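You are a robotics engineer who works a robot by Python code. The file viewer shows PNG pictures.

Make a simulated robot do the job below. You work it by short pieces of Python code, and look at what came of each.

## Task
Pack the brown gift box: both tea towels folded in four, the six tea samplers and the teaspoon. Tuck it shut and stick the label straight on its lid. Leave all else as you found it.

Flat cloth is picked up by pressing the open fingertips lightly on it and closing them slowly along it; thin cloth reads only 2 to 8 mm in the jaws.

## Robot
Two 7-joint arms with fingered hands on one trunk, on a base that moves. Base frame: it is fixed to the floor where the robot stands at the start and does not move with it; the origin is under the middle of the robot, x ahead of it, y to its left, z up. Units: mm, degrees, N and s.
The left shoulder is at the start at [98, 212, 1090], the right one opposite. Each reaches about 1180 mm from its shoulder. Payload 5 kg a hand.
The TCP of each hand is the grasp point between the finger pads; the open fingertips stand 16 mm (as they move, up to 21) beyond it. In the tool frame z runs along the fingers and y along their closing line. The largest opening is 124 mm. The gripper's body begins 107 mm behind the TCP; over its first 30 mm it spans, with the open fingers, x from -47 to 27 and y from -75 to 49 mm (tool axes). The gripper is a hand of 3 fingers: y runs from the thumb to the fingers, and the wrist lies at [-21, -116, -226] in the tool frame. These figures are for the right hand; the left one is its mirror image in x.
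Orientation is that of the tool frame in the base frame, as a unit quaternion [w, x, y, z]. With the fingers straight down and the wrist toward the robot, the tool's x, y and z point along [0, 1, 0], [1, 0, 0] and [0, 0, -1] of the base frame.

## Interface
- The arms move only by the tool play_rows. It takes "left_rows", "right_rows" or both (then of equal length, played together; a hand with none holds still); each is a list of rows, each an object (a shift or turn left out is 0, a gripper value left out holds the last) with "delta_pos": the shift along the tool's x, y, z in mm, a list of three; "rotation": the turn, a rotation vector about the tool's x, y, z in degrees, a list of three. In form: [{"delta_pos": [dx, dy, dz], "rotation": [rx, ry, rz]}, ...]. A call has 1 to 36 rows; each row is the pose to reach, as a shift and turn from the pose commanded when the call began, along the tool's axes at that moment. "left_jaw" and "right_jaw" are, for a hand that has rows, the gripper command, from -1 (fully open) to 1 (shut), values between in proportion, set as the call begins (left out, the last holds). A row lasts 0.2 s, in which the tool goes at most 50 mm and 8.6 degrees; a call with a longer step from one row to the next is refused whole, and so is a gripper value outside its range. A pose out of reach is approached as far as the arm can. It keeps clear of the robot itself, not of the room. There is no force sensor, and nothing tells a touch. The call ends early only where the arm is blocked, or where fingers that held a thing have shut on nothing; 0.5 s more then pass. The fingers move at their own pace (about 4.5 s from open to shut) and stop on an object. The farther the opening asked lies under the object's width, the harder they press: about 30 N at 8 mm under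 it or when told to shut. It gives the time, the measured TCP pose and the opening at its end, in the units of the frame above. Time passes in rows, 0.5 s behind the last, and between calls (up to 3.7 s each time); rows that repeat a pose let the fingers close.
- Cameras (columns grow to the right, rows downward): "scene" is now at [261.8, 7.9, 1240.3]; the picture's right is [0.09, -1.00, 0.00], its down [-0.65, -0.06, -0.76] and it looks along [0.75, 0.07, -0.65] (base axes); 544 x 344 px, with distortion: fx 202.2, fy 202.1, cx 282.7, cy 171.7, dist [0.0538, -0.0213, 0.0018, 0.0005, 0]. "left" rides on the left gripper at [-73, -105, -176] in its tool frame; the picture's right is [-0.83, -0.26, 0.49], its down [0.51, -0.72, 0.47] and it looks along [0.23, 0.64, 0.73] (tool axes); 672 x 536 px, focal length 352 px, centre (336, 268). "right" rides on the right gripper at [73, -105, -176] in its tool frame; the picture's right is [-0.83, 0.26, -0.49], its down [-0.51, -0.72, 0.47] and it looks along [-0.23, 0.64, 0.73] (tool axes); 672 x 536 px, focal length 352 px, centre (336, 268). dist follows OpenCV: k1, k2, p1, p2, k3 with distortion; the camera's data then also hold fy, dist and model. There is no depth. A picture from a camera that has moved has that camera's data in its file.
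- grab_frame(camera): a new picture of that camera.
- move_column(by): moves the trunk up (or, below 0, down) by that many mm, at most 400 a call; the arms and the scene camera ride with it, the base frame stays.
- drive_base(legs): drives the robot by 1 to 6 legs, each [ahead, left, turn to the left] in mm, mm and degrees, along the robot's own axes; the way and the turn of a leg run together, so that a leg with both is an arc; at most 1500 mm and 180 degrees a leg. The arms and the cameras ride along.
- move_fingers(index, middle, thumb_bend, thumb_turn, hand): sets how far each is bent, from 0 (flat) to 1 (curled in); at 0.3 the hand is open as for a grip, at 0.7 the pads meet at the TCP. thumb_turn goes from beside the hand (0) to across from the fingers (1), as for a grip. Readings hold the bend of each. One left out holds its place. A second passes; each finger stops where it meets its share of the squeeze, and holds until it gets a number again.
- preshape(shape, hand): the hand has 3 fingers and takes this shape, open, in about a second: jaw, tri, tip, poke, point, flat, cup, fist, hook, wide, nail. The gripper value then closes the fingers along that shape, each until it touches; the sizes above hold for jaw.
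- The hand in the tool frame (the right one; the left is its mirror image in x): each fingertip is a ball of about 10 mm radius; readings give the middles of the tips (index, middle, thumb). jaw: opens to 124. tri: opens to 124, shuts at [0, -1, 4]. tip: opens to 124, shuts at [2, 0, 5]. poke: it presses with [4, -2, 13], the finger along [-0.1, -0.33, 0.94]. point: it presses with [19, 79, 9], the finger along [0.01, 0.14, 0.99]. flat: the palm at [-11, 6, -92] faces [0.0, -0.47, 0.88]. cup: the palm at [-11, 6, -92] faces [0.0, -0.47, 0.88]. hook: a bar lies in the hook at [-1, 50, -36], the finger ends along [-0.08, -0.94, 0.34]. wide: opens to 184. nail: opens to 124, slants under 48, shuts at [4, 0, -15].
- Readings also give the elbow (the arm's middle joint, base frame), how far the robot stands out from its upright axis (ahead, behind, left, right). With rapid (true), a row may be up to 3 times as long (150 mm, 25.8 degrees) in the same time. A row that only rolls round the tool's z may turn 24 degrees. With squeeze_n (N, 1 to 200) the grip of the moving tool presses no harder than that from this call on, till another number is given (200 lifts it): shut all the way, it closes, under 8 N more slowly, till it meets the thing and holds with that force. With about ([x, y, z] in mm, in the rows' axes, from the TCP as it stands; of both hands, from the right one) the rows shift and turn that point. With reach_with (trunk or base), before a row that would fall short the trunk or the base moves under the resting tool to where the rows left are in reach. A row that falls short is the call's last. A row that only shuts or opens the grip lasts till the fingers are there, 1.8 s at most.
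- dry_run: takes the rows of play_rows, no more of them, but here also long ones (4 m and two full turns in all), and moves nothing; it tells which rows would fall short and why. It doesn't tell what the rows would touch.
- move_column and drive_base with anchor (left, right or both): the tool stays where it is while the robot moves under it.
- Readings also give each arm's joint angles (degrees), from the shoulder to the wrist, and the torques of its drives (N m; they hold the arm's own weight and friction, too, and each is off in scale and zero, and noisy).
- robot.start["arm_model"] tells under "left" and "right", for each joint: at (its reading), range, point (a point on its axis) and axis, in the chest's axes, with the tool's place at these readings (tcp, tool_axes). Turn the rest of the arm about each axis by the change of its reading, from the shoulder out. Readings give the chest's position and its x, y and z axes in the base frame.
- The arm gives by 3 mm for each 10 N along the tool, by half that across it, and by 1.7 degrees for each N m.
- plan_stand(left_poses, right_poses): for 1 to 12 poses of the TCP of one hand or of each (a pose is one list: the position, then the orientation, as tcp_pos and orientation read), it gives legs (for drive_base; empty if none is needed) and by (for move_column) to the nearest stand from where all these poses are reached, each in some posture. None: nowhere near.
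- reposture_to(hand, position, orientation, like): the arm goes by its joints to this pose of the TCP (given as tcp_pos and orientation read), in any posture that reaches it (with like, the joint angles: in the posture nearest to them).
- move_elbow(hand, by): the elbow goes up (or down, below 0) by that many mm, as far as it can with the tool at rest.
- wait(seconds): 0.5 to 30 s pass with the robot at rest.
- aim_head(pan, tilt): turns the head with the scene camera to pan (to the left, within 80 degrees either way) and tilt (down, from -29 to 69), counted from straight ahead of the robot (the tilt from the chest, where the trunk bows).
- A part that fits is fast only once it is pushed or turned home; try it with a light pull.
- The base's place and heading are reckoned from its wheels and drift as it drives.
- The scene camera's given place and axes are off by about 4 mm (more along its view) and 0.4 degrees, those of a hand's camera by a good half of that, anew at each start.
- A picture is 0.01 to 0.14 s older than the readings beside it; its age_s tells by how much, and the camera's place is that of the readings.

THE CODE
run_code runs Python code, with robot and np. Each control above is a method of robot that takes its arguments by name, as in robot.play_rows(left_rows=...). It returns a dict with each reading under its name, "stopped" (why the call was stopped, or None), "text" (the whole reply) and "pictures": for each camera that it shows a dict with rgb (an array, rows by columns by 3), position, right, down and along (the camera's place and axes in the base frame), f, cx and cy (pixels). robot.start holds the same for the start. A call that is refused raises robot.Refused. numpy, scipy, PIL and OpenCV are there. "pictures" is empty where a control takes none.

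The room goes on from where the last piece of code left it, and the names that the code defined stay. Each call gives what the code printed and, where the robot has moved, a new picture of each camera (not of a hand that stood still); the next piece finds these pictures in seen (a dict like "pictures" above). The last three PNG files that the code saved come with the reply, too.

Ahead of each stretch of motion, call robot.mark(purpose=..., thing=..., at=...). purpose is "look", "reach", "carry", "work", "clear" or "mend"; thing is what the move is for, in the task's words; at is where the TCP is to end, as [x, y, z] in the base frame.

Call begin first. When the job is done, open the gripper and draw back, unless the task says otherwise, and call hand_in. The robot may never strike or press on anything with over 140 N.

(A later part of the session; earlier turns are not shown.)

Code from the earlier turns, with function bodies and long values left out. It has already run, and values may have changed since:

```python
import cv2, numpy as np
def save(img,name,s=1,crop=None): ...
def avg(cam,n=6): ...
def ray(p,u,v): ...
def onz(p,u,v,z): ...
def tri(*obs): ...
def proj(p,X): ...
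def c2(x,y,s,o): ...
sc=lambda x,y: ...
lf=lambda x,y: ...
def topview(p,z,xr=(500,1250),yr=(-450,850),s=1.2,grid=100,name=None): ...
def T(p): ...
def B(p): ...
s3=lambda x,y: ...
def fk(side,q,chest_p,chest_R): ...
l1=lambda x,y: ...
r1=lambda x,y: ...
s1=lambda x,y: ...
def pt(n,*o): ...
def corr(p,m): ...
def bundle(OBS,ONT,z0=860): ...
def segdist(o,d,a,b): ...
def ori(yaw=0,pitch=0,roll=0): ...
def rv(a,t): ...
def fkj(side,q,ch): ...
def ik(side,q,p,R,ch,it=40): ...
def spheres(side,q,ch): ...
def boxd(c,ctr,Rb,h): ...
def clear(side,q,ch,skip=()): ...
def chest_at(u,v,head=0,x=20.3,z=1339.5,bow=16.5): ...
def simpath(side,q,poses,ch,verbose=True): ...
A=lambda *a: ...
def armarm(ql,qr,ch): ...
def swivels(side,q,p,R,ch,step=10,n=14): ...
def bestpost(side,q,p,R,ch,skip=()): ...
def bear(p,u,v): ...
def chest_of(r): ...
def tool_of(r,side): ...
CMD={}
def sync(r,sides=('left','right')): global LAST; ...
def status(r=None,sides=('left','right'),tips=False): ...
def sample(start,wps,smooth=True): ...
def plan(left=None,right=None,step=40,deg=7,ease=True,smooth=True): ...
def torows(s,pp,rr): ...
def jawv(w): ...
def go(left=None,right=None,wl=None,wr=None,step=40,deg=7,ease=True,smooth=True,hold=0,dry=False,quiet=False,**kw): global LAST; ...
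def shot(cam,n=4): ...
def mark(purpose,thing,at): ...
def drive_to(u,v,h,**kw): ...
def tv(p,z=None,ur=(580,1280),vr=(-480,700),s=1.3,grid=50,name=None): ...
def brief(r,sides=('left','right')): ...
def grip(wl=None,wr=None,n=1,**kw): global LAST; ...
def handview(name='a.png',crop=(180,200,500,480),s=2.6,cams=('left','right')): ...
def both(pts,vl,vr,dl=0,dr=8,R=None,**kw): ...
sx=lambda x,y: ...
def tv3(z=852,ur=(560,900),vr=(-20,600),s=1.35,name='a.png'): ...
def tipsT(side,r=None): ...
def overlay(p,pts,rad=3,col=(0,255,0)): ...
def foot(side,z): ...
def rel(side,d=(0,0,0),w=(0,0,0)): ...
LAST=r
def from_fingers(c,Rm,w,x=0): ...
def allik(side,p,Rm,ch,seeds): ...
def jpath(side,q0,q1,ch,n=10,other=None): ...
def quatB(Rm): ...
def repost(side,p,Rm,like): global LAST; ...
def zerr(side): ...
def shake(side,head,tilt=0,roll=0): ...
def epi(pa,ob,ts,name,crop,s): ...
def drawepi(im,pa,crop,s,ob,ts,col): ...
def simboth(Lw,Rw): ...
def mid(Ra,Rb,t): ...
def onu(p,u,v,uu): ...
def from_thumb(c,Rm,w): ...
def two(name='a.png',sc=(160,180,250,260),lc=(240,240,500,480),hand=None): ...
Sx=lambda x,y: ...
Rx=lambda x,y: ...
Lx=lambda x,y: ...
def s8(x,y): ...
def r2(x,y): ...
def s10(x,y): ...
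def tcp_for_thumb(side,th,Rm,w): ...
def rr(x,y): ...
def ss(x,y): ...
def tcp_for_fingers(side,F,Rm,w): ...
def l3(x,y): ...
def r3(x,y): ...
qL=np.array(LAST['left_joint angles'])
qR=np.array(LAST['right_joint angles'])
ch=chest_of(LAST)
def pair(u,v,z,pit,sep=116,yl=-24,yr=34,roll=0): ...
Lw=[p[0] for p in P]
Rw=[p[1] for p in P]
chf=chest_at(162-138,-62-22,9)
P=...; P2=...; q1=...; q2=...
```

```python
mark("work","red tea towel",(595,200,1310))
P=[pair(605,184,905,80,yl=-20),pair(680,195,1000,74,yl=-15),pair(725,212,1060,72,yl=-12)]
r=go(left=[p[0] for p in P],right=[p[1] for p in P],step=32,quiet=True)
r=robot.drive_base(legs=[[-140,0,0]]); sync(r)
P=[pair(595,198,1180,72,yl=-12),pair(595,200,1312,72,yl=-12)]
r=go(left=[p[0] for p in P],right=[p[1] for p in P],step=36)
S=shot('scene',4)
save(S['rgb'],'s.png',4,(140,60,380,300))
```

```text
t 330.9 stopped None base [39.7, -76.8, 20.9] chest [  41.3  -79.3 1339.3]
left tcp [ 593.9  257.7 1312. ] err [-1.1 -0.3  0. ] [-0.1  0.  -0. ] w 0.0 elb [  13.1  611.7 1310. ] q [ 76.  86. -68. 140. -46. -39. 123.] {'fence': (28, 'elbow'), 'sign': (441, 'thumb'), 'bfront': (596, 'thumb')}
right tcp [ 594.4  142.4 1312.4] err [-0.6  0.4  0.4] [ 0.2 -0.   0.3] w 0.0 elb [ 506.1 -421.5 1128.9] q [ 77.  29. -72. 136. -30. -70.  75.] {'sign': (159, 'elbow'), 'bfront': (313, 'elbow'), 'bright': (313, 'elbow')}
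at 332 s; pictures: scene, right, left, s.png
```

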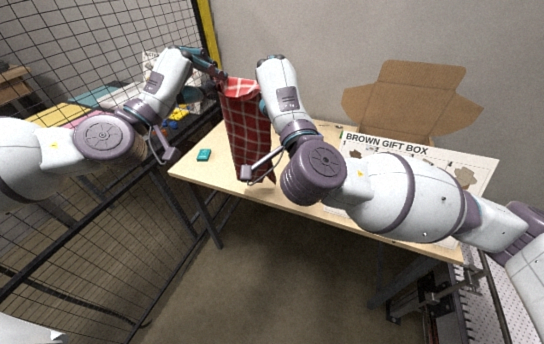

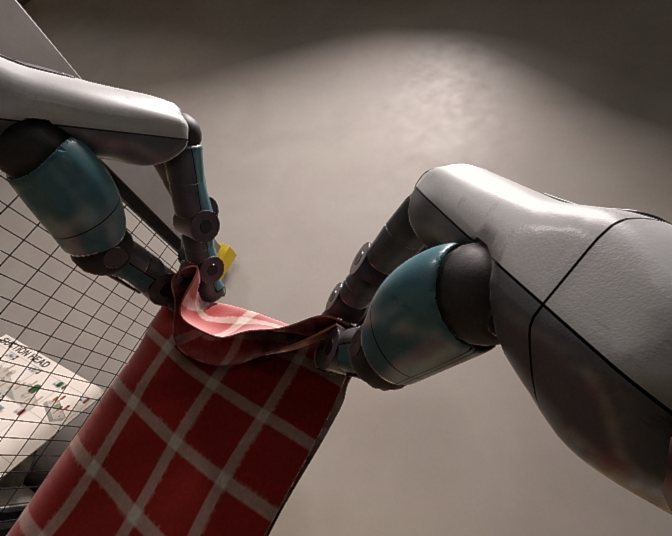

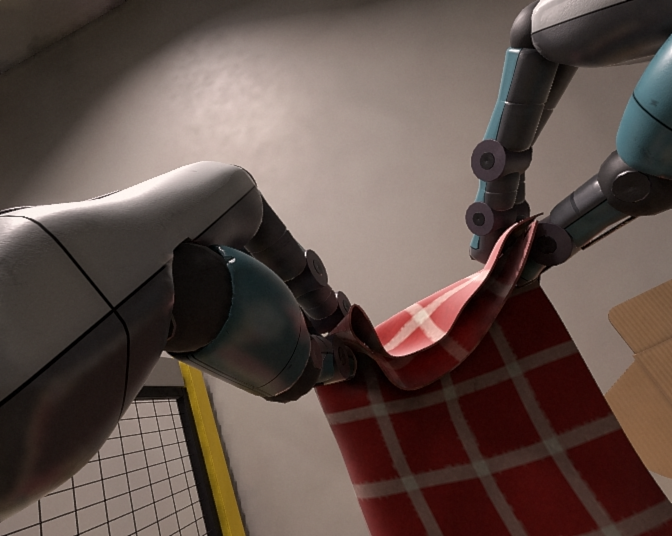

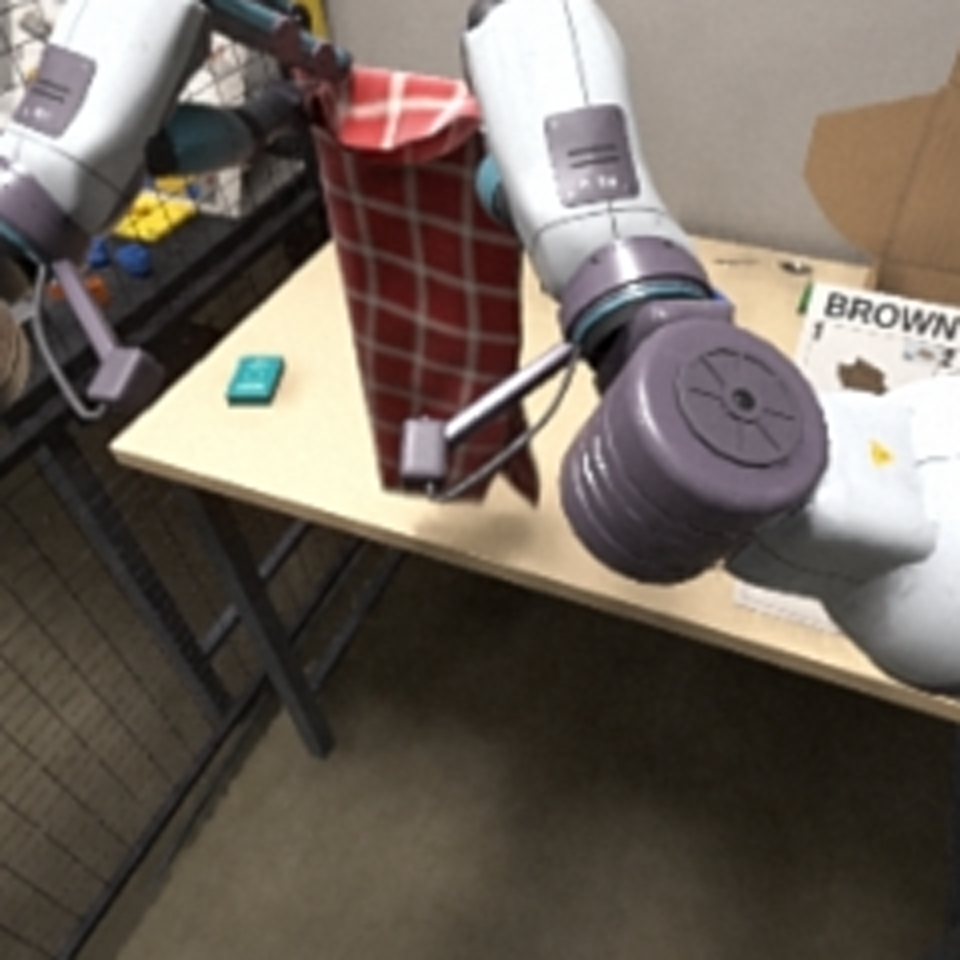

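```python
S=shot('scene',10)
save(S['rgb'],'s.png',12,(222,140,292,200))
for nm,(x,y) in dict(flare=(273.5,186.2),nearL=(236.2,182.3),nearR=(261.5,184.8)).items():
    print(nm,[np.round(T(onz(S,x,y,z))) for z in (885,900,915)])
print(T(S['position']))
```

```text
flare [array([662., 159., 885.]), array([650., 154., 900.]), array([638., 149., 915.])]
nearL [array([631., 309., 885.]), array([620., 300., 900.]), array([609., 292., 915.])]
nearR [array([653., 207., 885.]), array([641., 201., 900.]), array([630., 195., 915.])]
[ 176.5  -44.8 1500.3]
at 332 s; pictures: s.png
```

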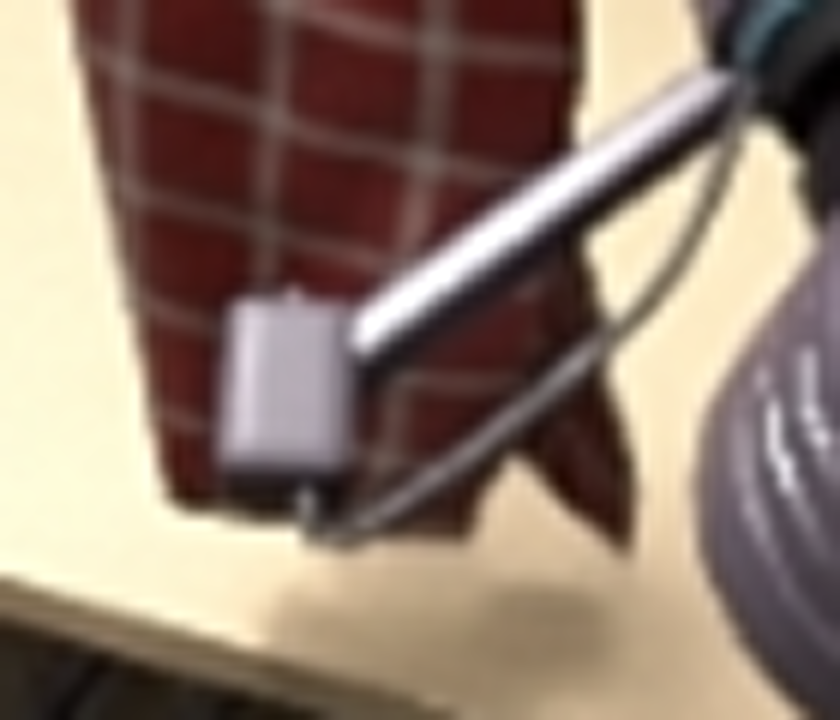

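```python
qL=np.array(LAST['left_joint angles']); qR=np.array(LAST['right_joint angles']); ch=chest_of(LAST)
P=[pair(u,v,z,p,yl=yl) for u,v,z,p,yl in [(560,210,1300,80,-16),(540,212,1255,82,-18),(535,210,1160,80,-16),(560,208,1105,76,-13),(650,206,1105,72,-12),(760,205,1085,68,-12)]]
simboth([p[0] for p in P],[p[1] for p in P])
print(go(left=[p[0] for p in P],right=[p[1] for p in P],dry=True)['text'][:400])
```

```text
left [ 560.  268. 1300.] err 0 q [ 70.  90. -71. 138. -72. -45. 145.] elb [ -16.  610. 1321.] {'fence': (30, 'elbow'), 'table': (411, 'thumb'), 'sign': (461, 'thumb')}
right [ 560.  152. 1300.] err 0 q [ 72.  27. -76. 136. -46. -70.  78.] elb [ 490. -406. 1090.] {'sign': (153, 'elbow'), 'table': (181, 'elbow'), 'bfront': (315, 'elbow')}
   gap (93, 'cam', 'cam') sep 116
left [ 540.  270. 1255.] err 0 q [ 66.  90. -75. 137. -84. -52. 152.] elb [ -20.  610. 1317.] {'fence': (30, 'elbow'), 'table': (372, 'thumb'), 'sign': (458, 'thumb')}
right [ 540.  154. 1255.] err 0 q [ 67.  27. -80. 135. -57. -69.  81.] elb [ 466. -411. 1057.] {'sign': (157, 'elbow'), 'table': (164, 'elbow'), 'bfront': (330, 'elbow')}
   gap (98, 'cam', 'cam') sep 116
left [ 535.  268. 1160.] err 0 q [ 60.  85. -81. 133. -90. -58. 149.] elb [   4.  609. 1283.] {'fence': (31, 'elbow'), 'table': (293, 'thumb'), 'sign': (427, 'thumb')}
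right [ 535.  152. 1160.] err 0 q [ 61.  29. -85. 130. -67. -68.  89.] elb [ 430. -432. 1024.] {'table': (161, 'elbow'), 'sign': (171, 'elbow'), 'bfront': (361, 'elbow')}
   gap (93, 'cam', 'cam') sep 116
left [ 560.  266. 1105.] err 0 q [ 58.  80. -82. 129. -87. -58. 144.] elb [  31.  605. 1250.] {'fence': (35, 'elbow'), 'table': (241, 'thumb'), 'sign': (394, 'thumb')}
right [ 560.  150. 1105.] err 0 q [ 60.  30. -85. 126. -67. -66.  93.] elb [ 422. -445. 1022.] {'table': (166, 'elbow'), 'sign': (177, 'elbow'), 'bfront': (370, 'elbow')}
   gap (85, 'cam', 'cam') sep 116
left [ 650.  264. 1105.] err 0 q [ 64.  73. -79. 122. -76. -48. 139.] elb [  85.  595. 1220.] {'fence': (45, 'elbow'), 'table': (213, 'thumb'), 'sign': (352, 'thumb')}
right [ 650.  148. 1105.] err 0 q [ 65.  32. -82. 119. -57. -59.  97.] elb [ 448. -453. 1056.] {'sign': (167, 'fore'), 'table': (172, 'fore'), 'bfront': (342, 'fore')}
   gap (84, 'cam', 'cam') sep 116
left [ 760.  263. 1085.] err 0 q [ 69.  63. -78. 108. -71. -39. 138.] elb [ 162.  569. 1187.] {'fence': (71, 'elbow'), 'table': (182, 'fore'), 'sign': (306, 'cam')}
right [ 760.  147. 1085.] err 0 q [ 70.  31. -80. 107. -52. -50. 103.] elb [ 472. -445. 1084.] {'sign': (105, 'wrist'), 'table': (150, 'fore'), 'bfront': (266, 'thumb')}
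   gap (86, 'cam', 'cam') sep 116
13 rows: every row is in reach
every row is in reach
left fingertips at the last pose, as now bent (base frame): [[698.0, 399.0, 1087.0], [700.0, 425.0, 1089.0], [692.0, 411.0, 1074.0]]
right fingertips at the last pose, as now bent (base frame): [[715.0, 307.0, 1091.0], [728.0, 288.0, 1088.0], [714.0, 297.0, 1075.0]]
at 332 s; pictures: scene
```

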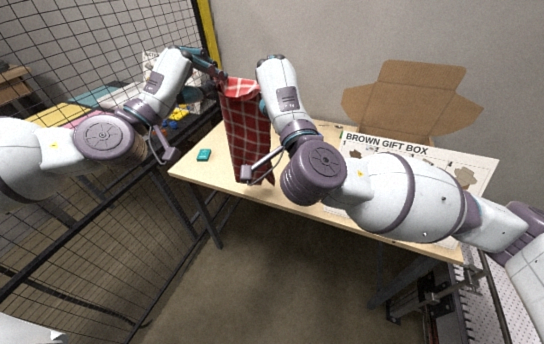

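```python
mark("work","red tea towel",(800,205,1105))
P=[pair(u,v,z,p,yl=yl) for u,v,z,p,yl in [(560,210,1302,80,-16),(538,212,1268,82,-18),(532,210,1160,80,-16),(560,208,1100,76,-13),(650,206,1085,72,-12),(740,205,1090,68,-12),(800,205,1105,66,-12)]]
r=go(left=[p[0] for p in P],right=[p[1] for p in P],step=26)
S=shot('scene',6); L=shot('left',3); R=shot('right',3)
save(S['rgb'],'s.png',8,(195,125,305,235))
```

```text
t 337.0 stopped None base [39.6, -76.8, 20.9] chest [  40.7  -79.4 1339.9]
left tcp [ 798.5  262.6 1105.5] err [-1.5 -0.4  0.5] [-0.1 -0.4 -0. ] w 0.0 elb [ 188.7  561.8 1194. ] q [ 74.  60. -78. 105. -66. -35. 136.] {'fence': (78, 'elbow'), 'sign': (296, 'cam'), 'disp': (336, 'thumb')}
right tcp [ 798.9  147.4 1105.6] err [-1.1  0.4  0.6] [0.2 0.1 0. ] w 0.0 elb [ 488.9 -440.3 1110.1] q [ 74.  31. -79. 104. -46. -47. 103.] {'sign': (87, 'wrist'), 'bfront': (246, 'wrist'), 'bleft': (246, 'wrist')}
at 338 s; pictures: scene, right, left, s.png
```

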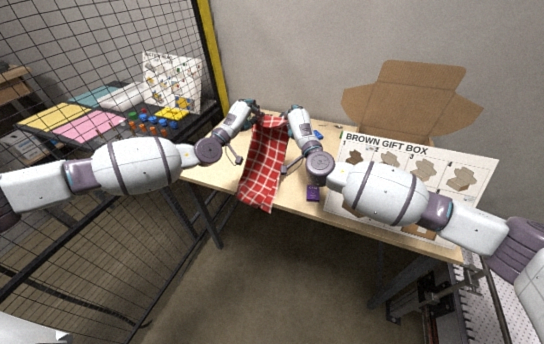

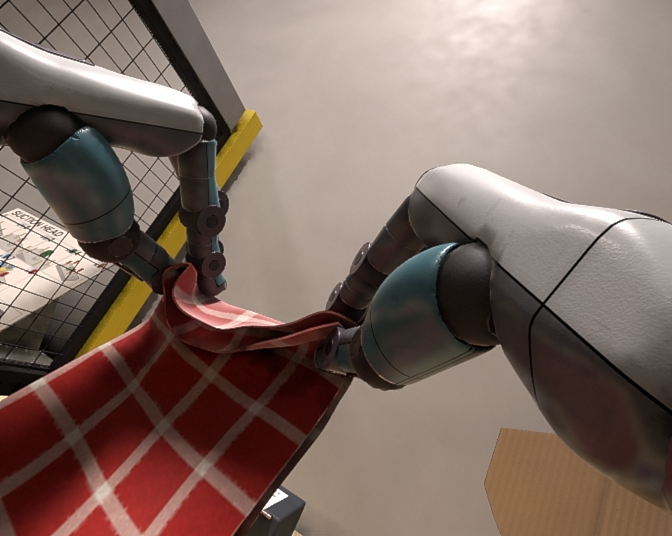

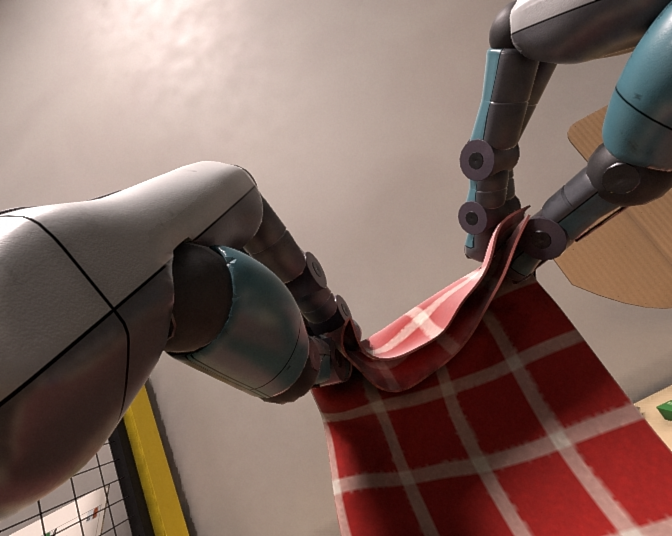

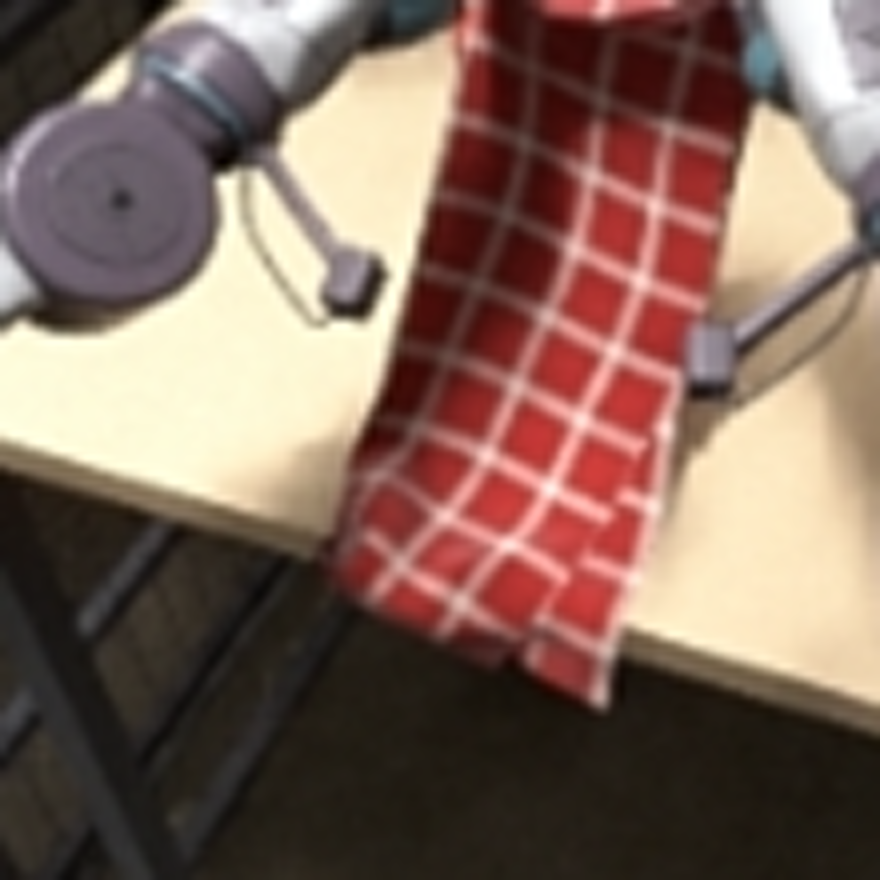

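```python
S=shot('scene',14)
tv(S,853,(540,800),(90,350),3.5,25,'tvs.png')
print(tipsT('left'),tipsT('right'))
L=shot('left',4); R=shot('right',4)
im=L['rgb'].astype(float); im=255*(im/255)**0.7
save(im.astype(np.uint8),'l.png',4,(300,190,580,440))
```

```text
[[ 801.9  251.1 1105.5]
 [ 810.8  275.6 1109.7]
 [ 799.4  266.4 1094.2]] [[ 802.   157.6 1110.2]
 [ 810.7  137.4 1107.8]
 [ 799.1  148.4 1094.8]]
at 338 s; pictures: tvs.png, l.png
```

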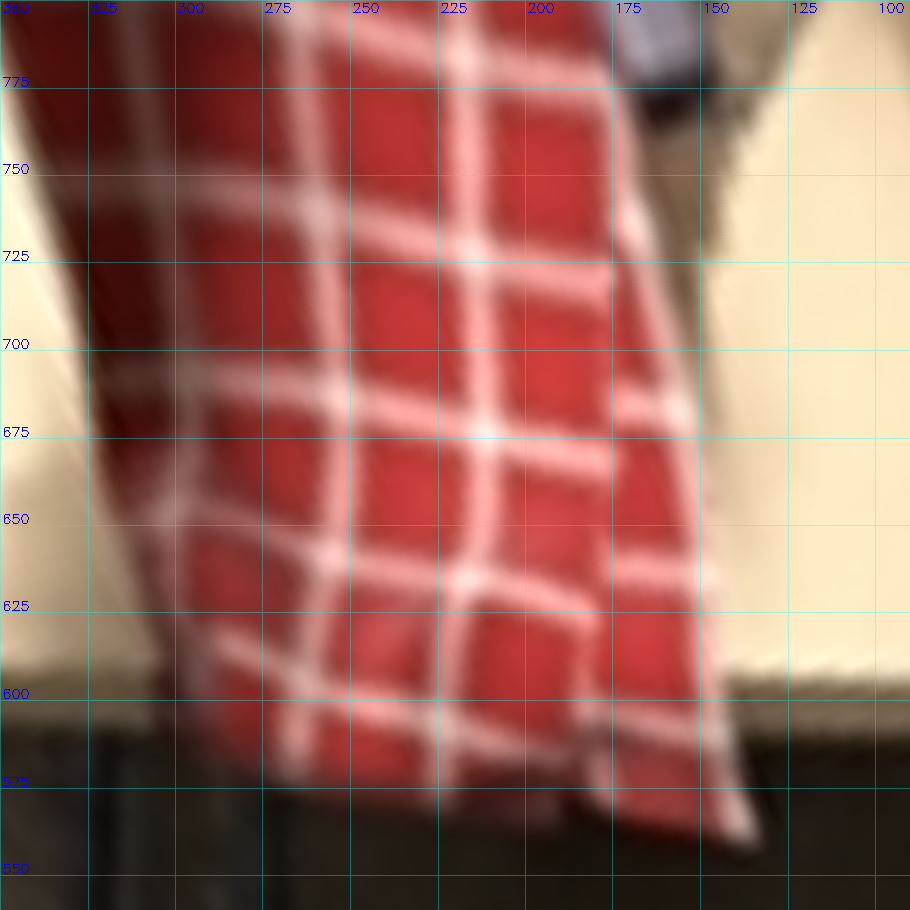

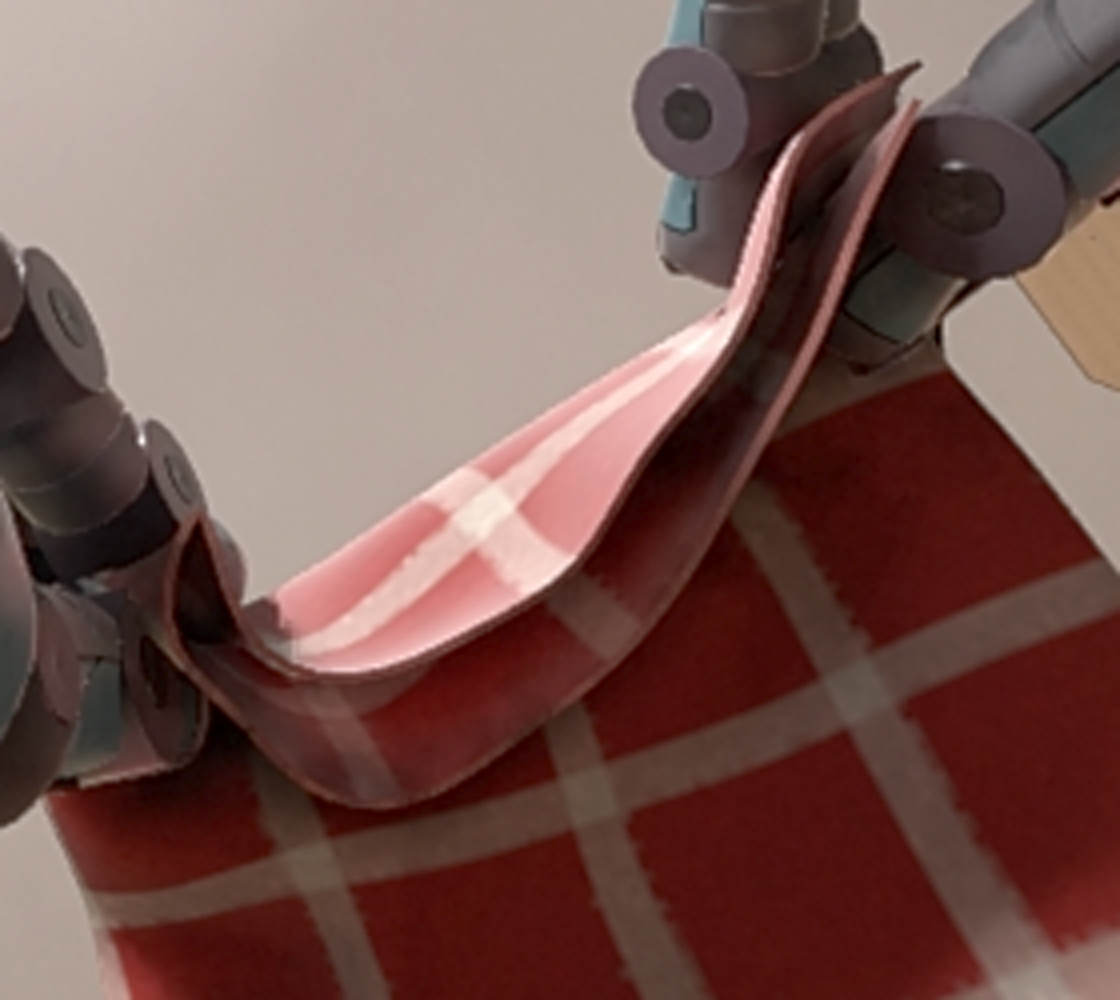

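```python
qL=np.array(LAST['left_joint angles']); qR=np.array(LAST['right_joint angles']); ch=chest_of(LAST)
P=[pair(u,v,z,p,yl=yl) for u,v,z,p,yl in [(828,208,1062,62,-12),(838,210,1018,58,-12),(800,212,995,60,-13),(720,218,962,68,-16),(650,223,922,76,-20)]]
P.append(((A(611,282,888),ori(-22,80)),(A(605,166,886),ori(35,80))))
simboth([p[0] for p in P],[p[1] for p in P])
print(go(left=[p[0] for p in P],right=[p[1] for p in P],dry=True)['text'][:200])
```

```text
left [ 828.  266. 1062.] err 0 q [ 74.  57. -80.  99. -66. -31. 136.] elb [ 211.  548. 1183.] {'fence': (92, 'elbow'), 'table': (169, 'fore'), 'sign': (282, 'cam')}
right [ 828.  150. 1062.] err 0 q [ 74.  30. -80.  98. -45. -43. 104.] elb [ 491. -428. 1107.] {'sign': (57, 'wrist'), 'table': (151, 'fore'), 'bfront': (212, 'wrist')}
   gap (87, 'cam', 'cam') sep 116
left [ 838.  268. 1018.] err 0 q [ 74.  55. -81.  95. -65. -29. 136.] elb [ 222.  539. 1173.] {'fence': (101, 'elbow'), 'table': (142, 'fore'), 'disp': (254, 'knuckle')}
right [ 838.  152. 1018.] err 0 q [ 73.  29. -82.  94. -43. -42. 104.] elb [ 491. -420. 1101.] {'sign': (43, 'wrist'), 'table': (131, 'fore'), 'bfront': (195, 'wrist')}
   gap (87, 'cam', 'cam') sep 116
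left [800. 270. 995.] err 0 q [ 69.  57. -81.  98. -74. -33. 142.] elb [ 195.  548. 1164.] {'fence': (92, 'elbow'), 'table': (116, 'fore'), 'disp': (277, 'knuckle')}
right [800. 154. 995.] err 0 q [ 69.  29. -82.  97. -50. -45. 106.] elb [ 473. -424. 1075.] {'sign': (55, 'wrist'), 'table': (104, 'fore'), 'bfront': (219, 'palm')}
   gap (91, 'cam', 'cam') sep 116
left [720. 276. 962.] err 0 q [ 62.  61. -83. 100. -92. -46. 156.] elb [ 148.  560. 1154.] {'table': (71, 'thumb'), 'fence': (80, 'elbow'), 'sign': (317, 'cam')}
right [720. 160. 962.] err 0 q [ 61.  28. -83. 100. -68. -53. 113.] elb [ 433. -424. 1025.] {'table': (68, 'wrist'), 'sign': (87, 'wrist'), 'bfront': (272, 'palm')}
   gap (102, 'cam', 'cam') sep 116
left [650. 281. 922.] err 0 q [  57.   62.  -86.   96. -106.  -61.  166.] elb [ 124.  559. 1139.] {'table': (38, 'thumb'), 'fence': (81, 'elbow'), 'sign': (341, 'knuckle')}
right [650. 165. 922.] err 0 q [ 55.  26. -87.  97. -84. -62. 120.] elb [ 399. -413.  986.] {'table': (31, 'thumb'), 'sign': (115, 'fore'), 'bfront': (328, 'knuckle')}
   gap (112, 'cam', 'cam') sep 116
left [611. 282. 888.] err 0 q [  53.   61.  -88.   92. -112.  -70.  169.] elb [ 118.  552. 1121.] {'table': (56, 'thumb'), 'fence': (88, 'elbow'), 'sign': (350, 'knuckle')}
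right [605. 166. 886.] err 0 q [ 52.  24. -90.  94. -93. -67. 125.] elb [ 378. -404.  966.] {'table': (52, 'thumb'), 'sign': (144, 'fore'), 'bfront': (365, 'knuckle')}
   gap (119, 'cam', 'cam') sep 116
11 rows: every row is in reach
every row is in reach
left fingertips at the last pose, as now bent (base frame): [[546.0, 389.0, 891.0], [552.0, 412.0, 893.0], [545.0, 402.0, 877.0]]
right fingertips at the last pose, as now bent (
at 338 s; pictures: scene
```

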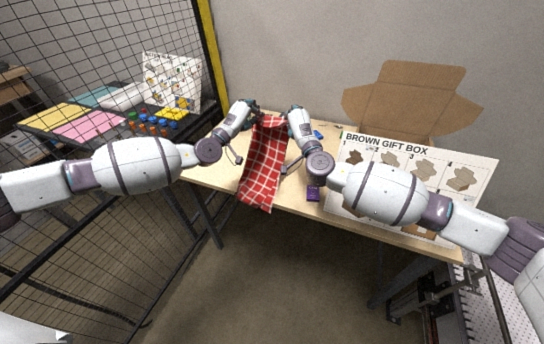

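```python
mark("work","red tea towel",(608,224,887))
P=[pair(u,v,z,p,yl=yl,yr=yr) for u,v,z,p,yl,yr in [(828,208,1062,62,-12,30),(838,210,1018,58,-13,29),(800,212,995,60,-13,29),(720,218,965,68,-14,32),(650,223,926,75,-15,34)]]
P.append(((A(611,282,888),ori(-16,80)),(A(605,166,886),ori(35,80))))
r=go(left=[p[0] for p in P],right=[p[1] for p in P],step=24)
S=shot('scene',10); L=shot('left',3); R=shot('right',3)
tv(S,856,(540,850),(90,350),3,50,'tvs.png')
im=L['rgb'].astype(float); im=255*(im/255)**0.7
save(im.astype(np.uint8),'l.png',3,(250,200,600,480))
im=R['rgb'].astype(float); im=255*(im/255)**0.7
save(im.astype(np.uint8),'r.png',3,(80,210,450,480))
```

```text
t 341.7 stopped None base [39.7, -76.8, 20.9] chest [  41.4  -79.4 1339.5]
left tcp [610.8 281.7 889.1] err [-0.2 -0.3  1.1] [-0.  -0.1 -0.2] w 0.0 elb [ 113.   550.6 1113.9] q [  51.   60.  -87.   95. -106.  -70.  162.] {'fence': (90, 'elbow'), 'sign': (343, 'knuckle'), 'disp': (455, 'knuckle')}
right tcp [604.2 165.7 886.9] err [-0.8 -0.3  0.9] [0.2 0.  0.1] w 0.0 elb [ 387.5 -402.4  972. ] q [ 54.  24. -92.  94. -92. -69. 124.] {'sign': (141, 'fore'), 'bfront': (365, 'knuckle'), 'bleft': (365, 'knuckle')}
at 342 s; pictures: scene, right, left, tvs.png, l.png, r.png
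```

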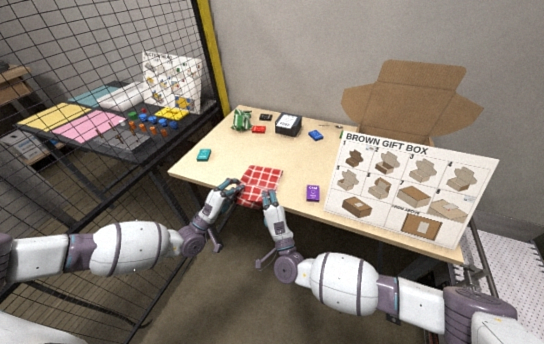

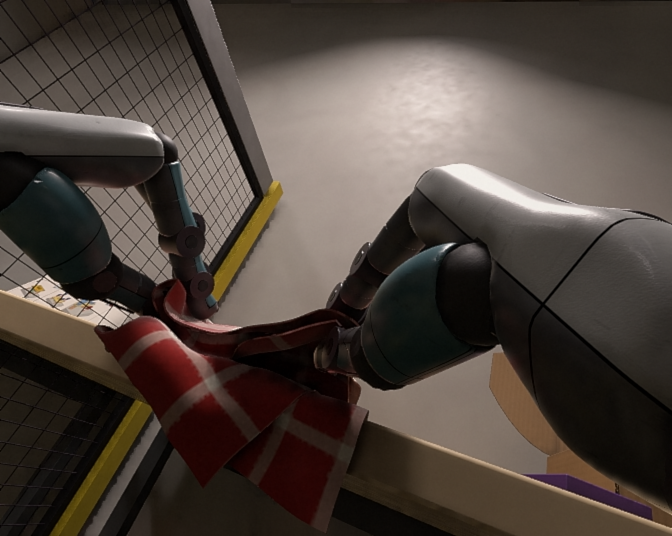

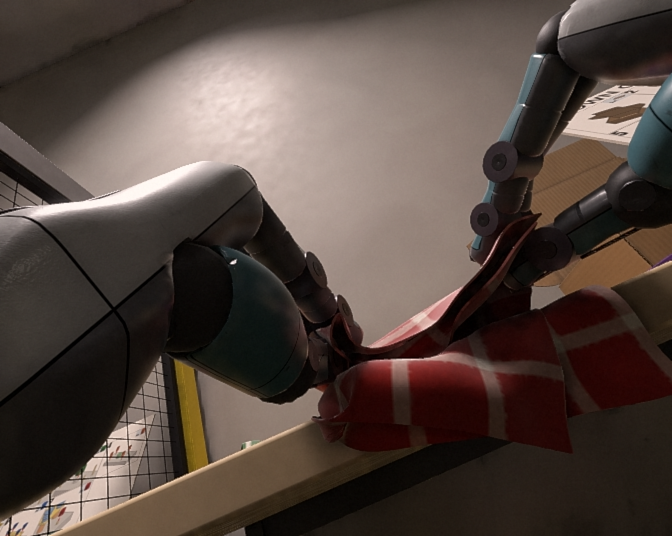

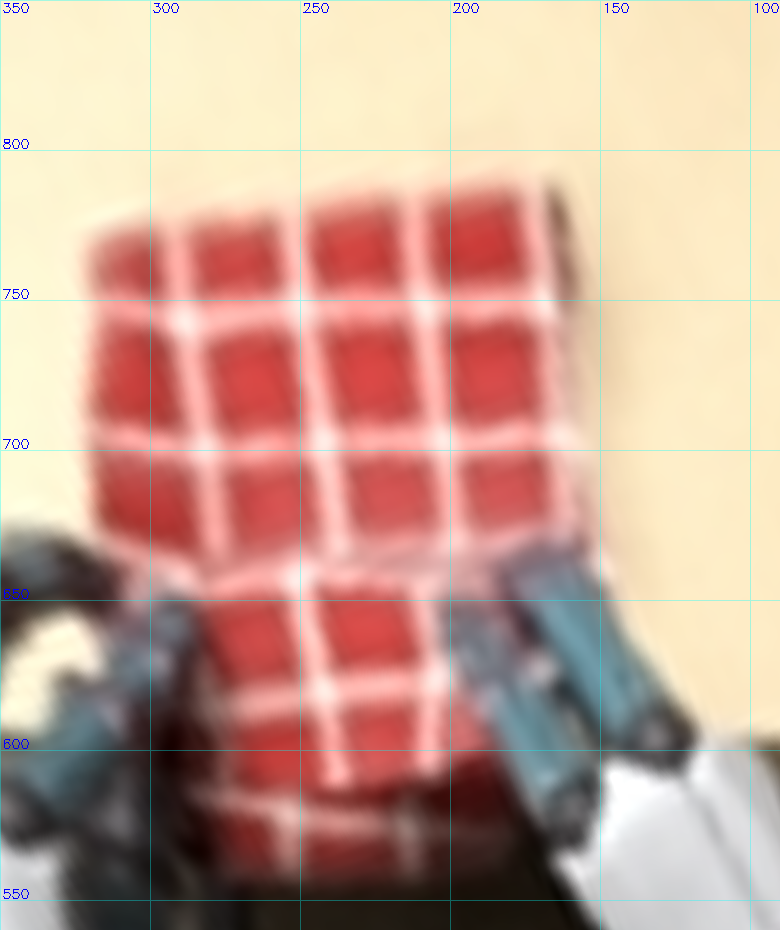

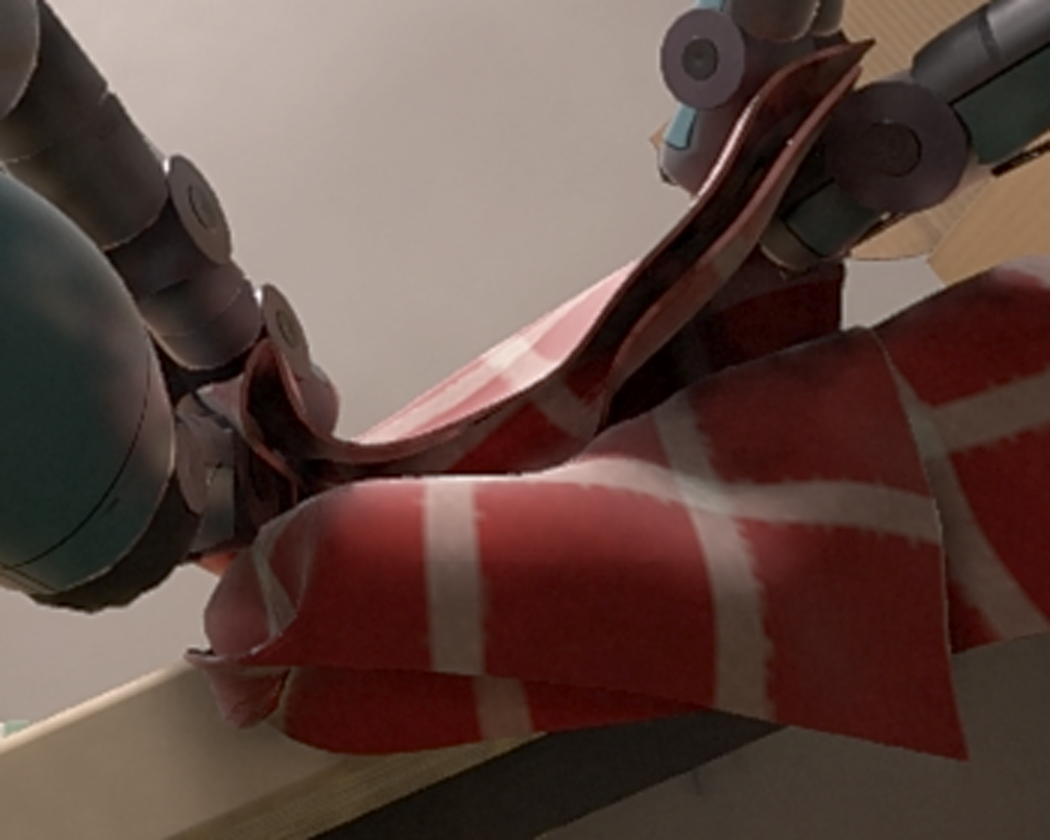

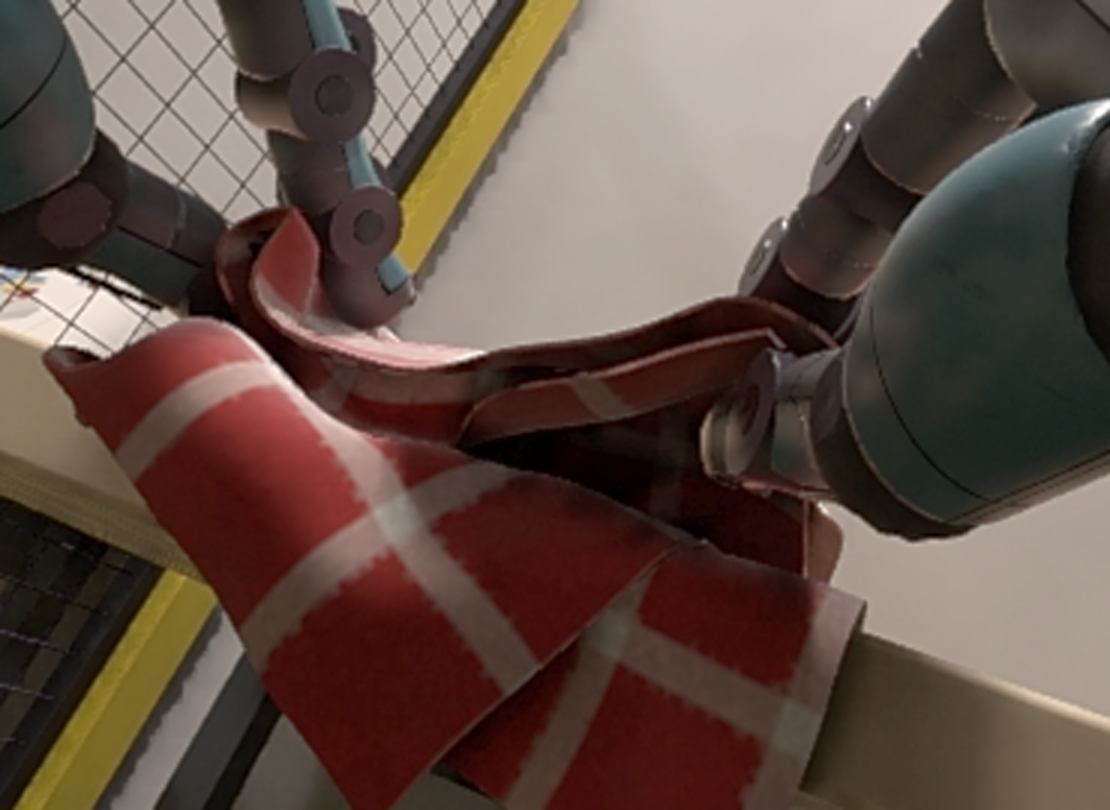

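```python
def l3(x,y): return (250+x/3-0.33,200+y/3-0.33)
pt('Aout corner',(L,572,452),(R,205,487))
pt('Aout x1 edge',(L,*l3(940,520)),(R,80+535/3,210+678/3))
pt('Aout s3 hem',(L,*l3(745,715)),(R,80+255/3,210+660/3))
print('Ain corner',[np.round(onu(R,326,533,u)) for u in (575,585,595)],'edge',np.round(onu(R,368,411,606)))
pt('Bin corner',(L,*l3(874,42)),(S,*proj(S,B(A(572,150,900)))[:2])) if False else None
print('B corners',[np.round(onu(L,*l3(874,42),u)) for u in (565,575)])
```

```text
Aout corner [593.7 200.6 794.6] [3.3, 3.3]
Aout x1 edge [591.1 185.1 823.4] [3.1, 3.1]
Aout s3 hem [580.9 228.2 810. ] [3.5, 3.5]
Ain corner [array([575., 136., 797.]), array([585., 138., 796.]), array([595., 139., 795.])] edge [606. 137. 853.]
B corners [array([565., 159., 893.]), array([575., 152., 898.])]
at 342 s; pictures: none, as the robot has not moved
```

```python
qL=np.array(LAST['left_joint angles']); qR=np.array(LAST['right_joint angles']); ch=chest_of(LAST)
def pair(u,v,z,pit,sep=116,yl=-24,yr=34,roll=0):
    return (A(u,v+sep/2,z),ori(yl,pit,roll)),(A(u,v-sep/2,z),ori(yr,pit,-roll))
print('z axis for roll +10',np.round(ori(0,0,10)[:,2],2))
spec=[(655,220,960,68,-14,34,0),(700,215,1100,42,-14,32,-4),(680,210,1240,12,-18,30,-8),(620,210,1320,-10,-20,28,-9),(560,210,1300,-20,-20,28,-9),(550,210,1170,-20,-20,28,-9),(575,208,1100,-22,-20,28,-9),(660,206,1085,-28,-20,28,-9),(750,205,1095,-34,-20,28,-9),(815,205,1110,-36,-20,28,-9),(838,208,1025,-15,-20,28,-9),(795,210,1000,15,-18,28,-7),(720,214,965,48,-15,30,-3),(600,218,888,80,-15,34,0)]
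P=[pair(u,v,z,p,yl=yl,yr=yr,roll=ro) for u,v,z,p,yl,yr,ro in spec]
simboth([p[0] for p in P],[p[1] for p in P])
```

```text
z axis for roll +10 [ 0.   0.2 -1. ]
left [655. 278. 960.] err 0 q [ 58.  67. -83. 108. -90. -50. 151.] elb [ 105.  576. 1168.] {'fence': (64, 'elbow'), 'table': (81, 'thumb'), 'sign': (334, 'knuckle')}
right [655. 162. 960.] err 0 q [ 59.  29. -86. 106. -68. -58. 108.] elb [ 417. -432. 1011.] {'table': (75, 'thumb'), 'sign': (128, 'fore'), 'bfront': (323, 'knuckle')}
   gap (94, 'cam', 'cam') sep 116
left [ 700.  273. 1100.] err 0 q [ 91.  73. -92. 119. -13. -20.  98.] elb [ 118.  601. 1288.] {'fence': (39, 'elbow'), 'table': (255, 'thumb'), 'sign': (334, 'knuckle')}
right [ 700.  157. 1100.] err 0 q [ 80.  32. -79. 119.  -5. -60.  78.] elb [ 508. -440. 1147.] {'sign': (166, 'elbow'), 'table': (227, 'elbow'), 'bfront': (319, 'fore')}
   gap (101, 'knuckle', 'knuckle') sep 116
left [ 680.  268. 1240.] err 0 q [ 156.   59. -141.  112.  104.  -27.   18.] elb [ 154.  556. 1520.] {'fence': (84, 'elbow'), 'sign': (369, 'knuckle'), 'table': (439, 'thumb')}
right [ 680.  152. 1240.] err 0 q [101.  27. -71. 112.  51. -77.  64.] elb [ 560. -397. 1304.] {'sign': (205, 'elbow'), 'bfront': (369, 'elbow'), 'bright': (369, 'elbow')}
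   gap (77, 'knuckle', 'knuckle') sep 116
left [ 620.  268. 1320.] err 0 q [ 162.   53. -136.  104.  124.  -58.   10.] elb [ 163.  525. 1573.] {'fence': (121, 'elbow'), 'sign': (409, 'knuckle'), 'flaps': (509, 'knuckle')}
right [ 620.  152. 1320.] err 0 q [110.  20. -67. 101.  77. -94.  64.] elb [ 570. -338. 1376.] {'sign': (250, 'elbow'), 'bfront': (418, 'elbow'), 'bright': (421, 'elbow')}
   gap (34, 'cam', 'cam') sep 116
left [ 560.  268. 1300.] err 0 q [ 164.   53. -139.  108.  125.  -65.   13.] elb [ 150.  526. 1579.] {'fence': (123, 'elbow'), 'sign': (405, 'knuckle'), 'table': (488, 'knuckle')}
right [ 560.  152. 1300.] err 0 q [109.  17. -67. 103.  85. -99.  70.] elb [ 572. -320. 1369.] {'sign': (243, 'elbow'), 'bfront': (411, 'elbow'), 'bright': (417, 'elbow')}
   gap (4, 'cam', 'cam') sep 116
left [ 550.  268. 1170.] err 0 q [ 158.   55. -144.  115.  115.  -53.   17.] elb [ 168.  541. 1542.] {'fence': (100, 'elbow'), 'sign': (350, 'knuckle'), 'table': (358, 'knuckle')}
right [ 550.  152. 1170.] err 0 q [100.  20. -73. 109.  76. -93.  72.] elb [ 570. -339. 1295.] {'sign': (192, 'elbow'), 'bfront': (356, 'elbow'), 'table': (358, 'knuckle')}
   gap (4, 'cam', 'cam') sep 116
left [ 575.  266. 1100.] err 0 q [ 149.   51. -145.  111.  113.  -48.   16.] elb [ 219.  526. 1528.] {'fence': (114, 'elbow'), 'table': (286, 'knuckle'), 'sign': (317, 'knuckle')}
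right [ 575.  150. 1100.] err 0 q [ 96.  21. -76. 106.  72. -89.  68.] elb [ 565. -345. 1258.] {'sign': (175, 'elbow'), 'table': (286, 'knuckle'), 'bfront': (333, 'elbow')}
   gap (-3, 'cam', 'cam') sep 116
left [ 660.  264. 1085.] err 0 q [ 139.   40. -139.   94.  122.  -54.    9.] elb [ 308.  476. 1514.] {'fence': (164, 'elbow'), 'table': (265, 'knuckle'), 'sign': (283, 'knuckle')}
right [ 660.  148. 1085.] err 0 q [ 96.  18. -76.  89.  77. -89.  55.] elb [ 567. -322. 1260.] {'sign': (150, 'fore'), 'table': (265, 'knuckle'), 'bfront': (317, 'knuckle')}
   gap (-21, 'cam', 'cam') sep 116
left [ 750.  263. 1095.] err 0 q [ 130.   30. -135.   72.  130.  -66.    0.] elb [ 388.  409. 1485.] {'fence': (231, 'elbow'), 'disp': (266, 'knuckle'), 'table': (268, 'knuckle')}
right [ 750.  147. 1095.] err 0 q [ 99.  11. -76.  67.  82. -92.  41.] elb [ 571. -265. 1282.] {'sign': (132, 'fore'), 'flaps': (264, 'palm'), 'table': (268, 'knuckle')}
   gap (-39, 'cam', 'cam') sep 116
left [ 815.  263. 1110.] err 0 q [ 124.   21. -132.   52.  133.  -75.   -7.] elb [ 437.  351. 1450.] {'disp': (236, 'knuckle'), 'table': (281, 'knuckle'), 'flaps': (286, 'knuckle')}
right [ 815.  147. 1110.] err 0 q [102.   4. -76.  46.  83. -93.  29.] elb [ 567. -203. 1308.] {'sign': (142, 'fore'), 'flaps': (211, 'palm'), 'disp': (238, 'knuckle')}
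   gap (-45, 'cam', 'cam') sep 116
left [ 838.  266. 1025.] err 0 q [ 122.   31. -130.   67.  129.  -46.   -7.] elb [ 399.  421. 1423.] {'disp': (183, 'knuckle'), 'table': (217, 'knuckle'), 'fence': (219, 'elbow')}
right [ 838.  150. 1025.] err 0 q [ 95.  14. -78.  67.  70. -71.  37.] elb [ 566. -291. 1246.] {'sign': (72, 'fore'), 'disp': (185, 'knuckle'), 'flaps': (208, 'palm')}
   gap (19, 'cam', 'cam') sep 116
left [ 795.  268. 1000.] err 0 q [ 123.   48. -134.   94.   75.   -7.   37.] elb [ 299.  520. 1407.] {'fence': (120, 'elbow'), 'table': (195, 'thumb'), 'disp': (238, 'knuckle')}
right [ 795.  152. 1000.] err 0 q [ 86.  26. -81.  96.  31. -55.  64.] elb [ 538. -394. 1185.] {'sign': (85, 'fore'), 'table': (195, 'thumb'), 'bfront': (237, 'palm')}
   gap (78, 'knuckle', 'knuckle') sep 116
left [720. 272. 965.] err 0 q [ 36.  56. -38. 107. -21.  -8.  78.] elb [  83.  531. 1072.] {'fence': (109, 'elbow'), 'table': (110, 'thumb'), 'sign': (313, 'knuckle')}
right [720. 156. 965.] err 0 q [ 64.  29. -79. 108. -31. -52.  87.] elb [ 450. -431. 1046.] {'table': (110, 'thumb'), 'sign': (116, 'wrist'), 'bfront': (270, 'palm')}
   gap (100, 'cam', 'cam') sep 116
left [600. 276. 888.] err 0 q [  5.  11.  10.  97. -33.  43.  52.] elb [-44. 217. 867.] {'table': (71, 'thumb'), 'fence': (318, 'fore'), 'sign': (339, 'knuckle')}
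right [600. 160. 888.] err 0 q [ 46.  24. -84.  95. -97. -63. 124.] elb [ 346. -411.  945.] {'table': (58, 'thumb'), 'sign': (149, 'palm'), 'bfront': (367, 'knuckle')}
   gap (89, 'cam', 'cam') sep 116
at 342 s; pictures: none, as the robot has not moved
```

```python
from scipy.spatial.transform import Rotation as Rot
def rp(ang,pit): return Rot.from_euler('y',90-pit,degrees=True).as_matrix()@ori(ang,90)
print(np.round(rp(0,30)-ori(0,30),3).max())
def pair2(u,v,z,pit,sep=116,al=-16,ar=30):
    return (A(u,v+sep/2,z),rp(al,pit)),(A(u,v-sep/2,z),rp(ar,pit))
def simpair(P,q1,q2,ch,n=3,verbose=True):
    prev=(CMD['left'],CMD['right']); 
    for a,b in P:
        e=0; g=999; cl={}; m6=999
        for t in np.arange(1,n+1)/n:
            qs=[]
            for side,q,p0,p1 in (('left',q1,prev[0],a),('right',q2,prev[1],b)):
                pp=p0[0]+(p1[0]-p0[0])*t; RRr=mid(p0[1],p1[1],t)
                out=ik(side,q,pp,RRr,ch); q=out[0]; e=max(e,np.max(np.abs(out[1]))) ; qs.append(q)
                for k,vv in clear(side,q,ch).items():
                    if vv[0]<cl.get(k,(999,))[0]: cl[k]=(vv[0],side[0]+vv[1])
            q1,q2=qs; g=min(g,armarm(q1,q2,ch)[0]); m6=min(m6,abs(q1[5]),abs(q2[5]))
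        prev=(a,b)
        if verbose: print(np.round((a[0]+b[0])/2),'err',round(e),'gap',g,'L',np.round(q1).astype(int),'R',np.round(q2).astype(int),{k:v for k,v in cl.items() if v[0]<70})
    return q1,q2
for al,ar,dv in ((-16,30,0),(-10,34,-15)):
    print('==',al,ar)
    spec=[(655,220,960,68),(680,215,1100,45),(660,210,1240,15),(610,210,1320,-8),(560,210,1300,-15),(550,210,1170,-15),(575,208,1100,-18),(660,206,1085,-25),(750,205,1095,-30),(815,205,1110,-30),(838,208,1025,-10),(795,210,1000,15),(720,214,965,48),(600,218,888,80)]
    P=[pair2(u,v+dv,z,p,al=al,ar=ar) for u,v,z,p in spec]
    simpair(P,qL,qR,ch)
```

```text
0.0
== -16 30
[655. 220. 960.] err 0 gap 66 L [ 57  66 -83 107 -90 -52 157] R [ 54  25 -83 104 -71 -65 114] {'table': (47, 'rthumb'), 'fence': (65, 'lelbow')}
[ 680.  215. 1100.] err 0 gap 66 L [ 80  75 -82 122 -24 -27 114] R [ 64  25 -70 121 -24 -71  91] {'fence': (37, 'lelbow')}
[ 660.  210. 1240.] err 0 gap 66 L [ 125   72 -101  120   71  -44   53] R [ 77  18 -52 122  23 -96  84] {'fence': (34, 'lelbow')}
[ 610.  210. 1320.] err 0 gap 66 L [135  65 -98 111 100 -71  44] R [  90   15  -47  115   54 -107   96] {'fence': (46, 'lelbow')}
[ 560.  210. 1300.] err 0 gap 66 L [135  68 -99 114 104 -76  45] R [  88   14  -46  118   58 -112  103] {'fence': (52, 'lelbow')}
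[ 550.  210. 1170.] err 0 gap 66 L [ 127   72 -104  120   94  -65   47] R [  77   18  -53  124   49 -104  102] {'fence': (41, 'lelbow')}
[ 575.  208. 1100.] err 0 gap 66 L [ 122   68 -108  116   91  -61   46] R [ 71  21 -55 120  46 -97  98] {'fence': (44, 'lelbow')}
[ 660.  206. 1085.] err 0 gap 66 L [ 119   56 -107   99  100  -64   39] R [ 73  20 -52 105  54 -92  89] {'fence': (61, 'lelbow')}
[ 750.  205. 1095.] err 0 gap 66 L [ 116   43 -106   78  108  -70   31] R [ 78  17 -49  88  60 -91  80] {}
[ 815.  205. 1110.] err 0 gap 66 L [ 115   35 -104   63  110  -74   24] R [ 83  14 -49  75  61 -89  72] {}
[ 838.  208. 1025.] err 0 gap 66 L [ 110   42 -106   76   97  -47   29] R [ 75  18 -54  83  43 -72  72] {'sign': (43, 'rfore')}
[ 795.  210. 1000.] err 0 gap 66 L [ 105   56 -107   98   48  -24   65] R [ 66  23 -60 100  12 -62  84] {'sign': (61, 'rfore')}
[720. 214. 965.] err 0 gap 66 L [ 43  60 -50 108 -47 -19 118] R [ 50  23 -66 106 -42 -54  99] {}
[600. 218. 888.] err 0 gap 66 L [  43   60  -78   97 -108  -68  163] R [  40   21  -76   93 -101  -63  125] {'table': (43, 'rthumb')}
== -10 34
[655. 205. 960.] err 0 gap 59 L [ 55  64 -81 110 -82 -54 144] R [ 56  28 -84 105 -72 -63 120] {'table': (45, 'rthumb')}
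[ 680.  200. 1100.] err 0 gap 59 L [ 77  72 -80 126 -17 -36 102] R [ 66  30 -73 122 -24 -67  98] {'fence': (42, 'lelbow')}
[ 660.  195. 1240.] err 0 gap 59 L [113  69 -86 122  64 -55  55] R [ 81  25 -56 124  27 -88  91] {'fence': (38, 'lelbow')}
[ 610.  195. 1320.] err 0 gap 59 L [124  63 -84 112  93 -80  46] R [  88   18  -45  118   54 -105   97] {'fence': (51, 'lelbow')}
[ 560.  195. 1300.] err 0 gap 59 L [124  65 -84 116  97 -84  48] R [  86   16  -44  121   58 -109  104] {'fence': (59, 'lelbow')}
[ 550.  195. 1170.] err 0 gap 59 L [115  69 -90 122  87 -74  50] R [  74   21  -51  126   48 -101  103] {'fence': (46, 'lelbow')}
[ 575.  193. 1100.] err 0 gap 59 L [110  66 -93 118  84 -70  49] R [ 69  23 -53 122  46 -94  99] {'fence': (49, 'lelbow')}
[ 660.  191. 1085.] err 0 gap 59 L [109  54 -94 100  90 -73  42] R [ 71  23 -50 108  54 -90  91] {'fence': (66, 'lelbow')}
[ 750.  190. 1095.] err 0 gap 59 L [109  42 -94  79  96 -78  33] R [ 76  19 -48  91  60 -88  81] {}
[ 815.  190. 1110.] err 0 gap 59 L [110  34 -93  64  98 -80  26] R [ 80  16 -47  78  61 -87  74] {}
[ 838.  193. 1025.] err 0 gap 59 L [103  41 -94  78  83 -56  34] R [ 73  20 -52  86  44 -69  73] {'sign': (41, 'rfore')}
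[ 795.  195. 1000.] err 0 gap 59 L [ 96  55 -94 100  42 -35  63] R [ 63  24 -57 101  13 -58  82] {'sign': (43, 'rwrist')}
[720. 199. 965.] err 0 gap 59 L [ 53  61 -64 111 -42 -31 112] R [ 44  23 -57 107 -43 -44  97] {}
[600. 203. 888.] err 0 gap 59 L [  27   55  -56   99 -112  -60  156] R [  32   21  -65   94 -112  -53  133] {'table': (40, 'rthumb')}
at 342 s; pictures: none, as the robot has not moved
```

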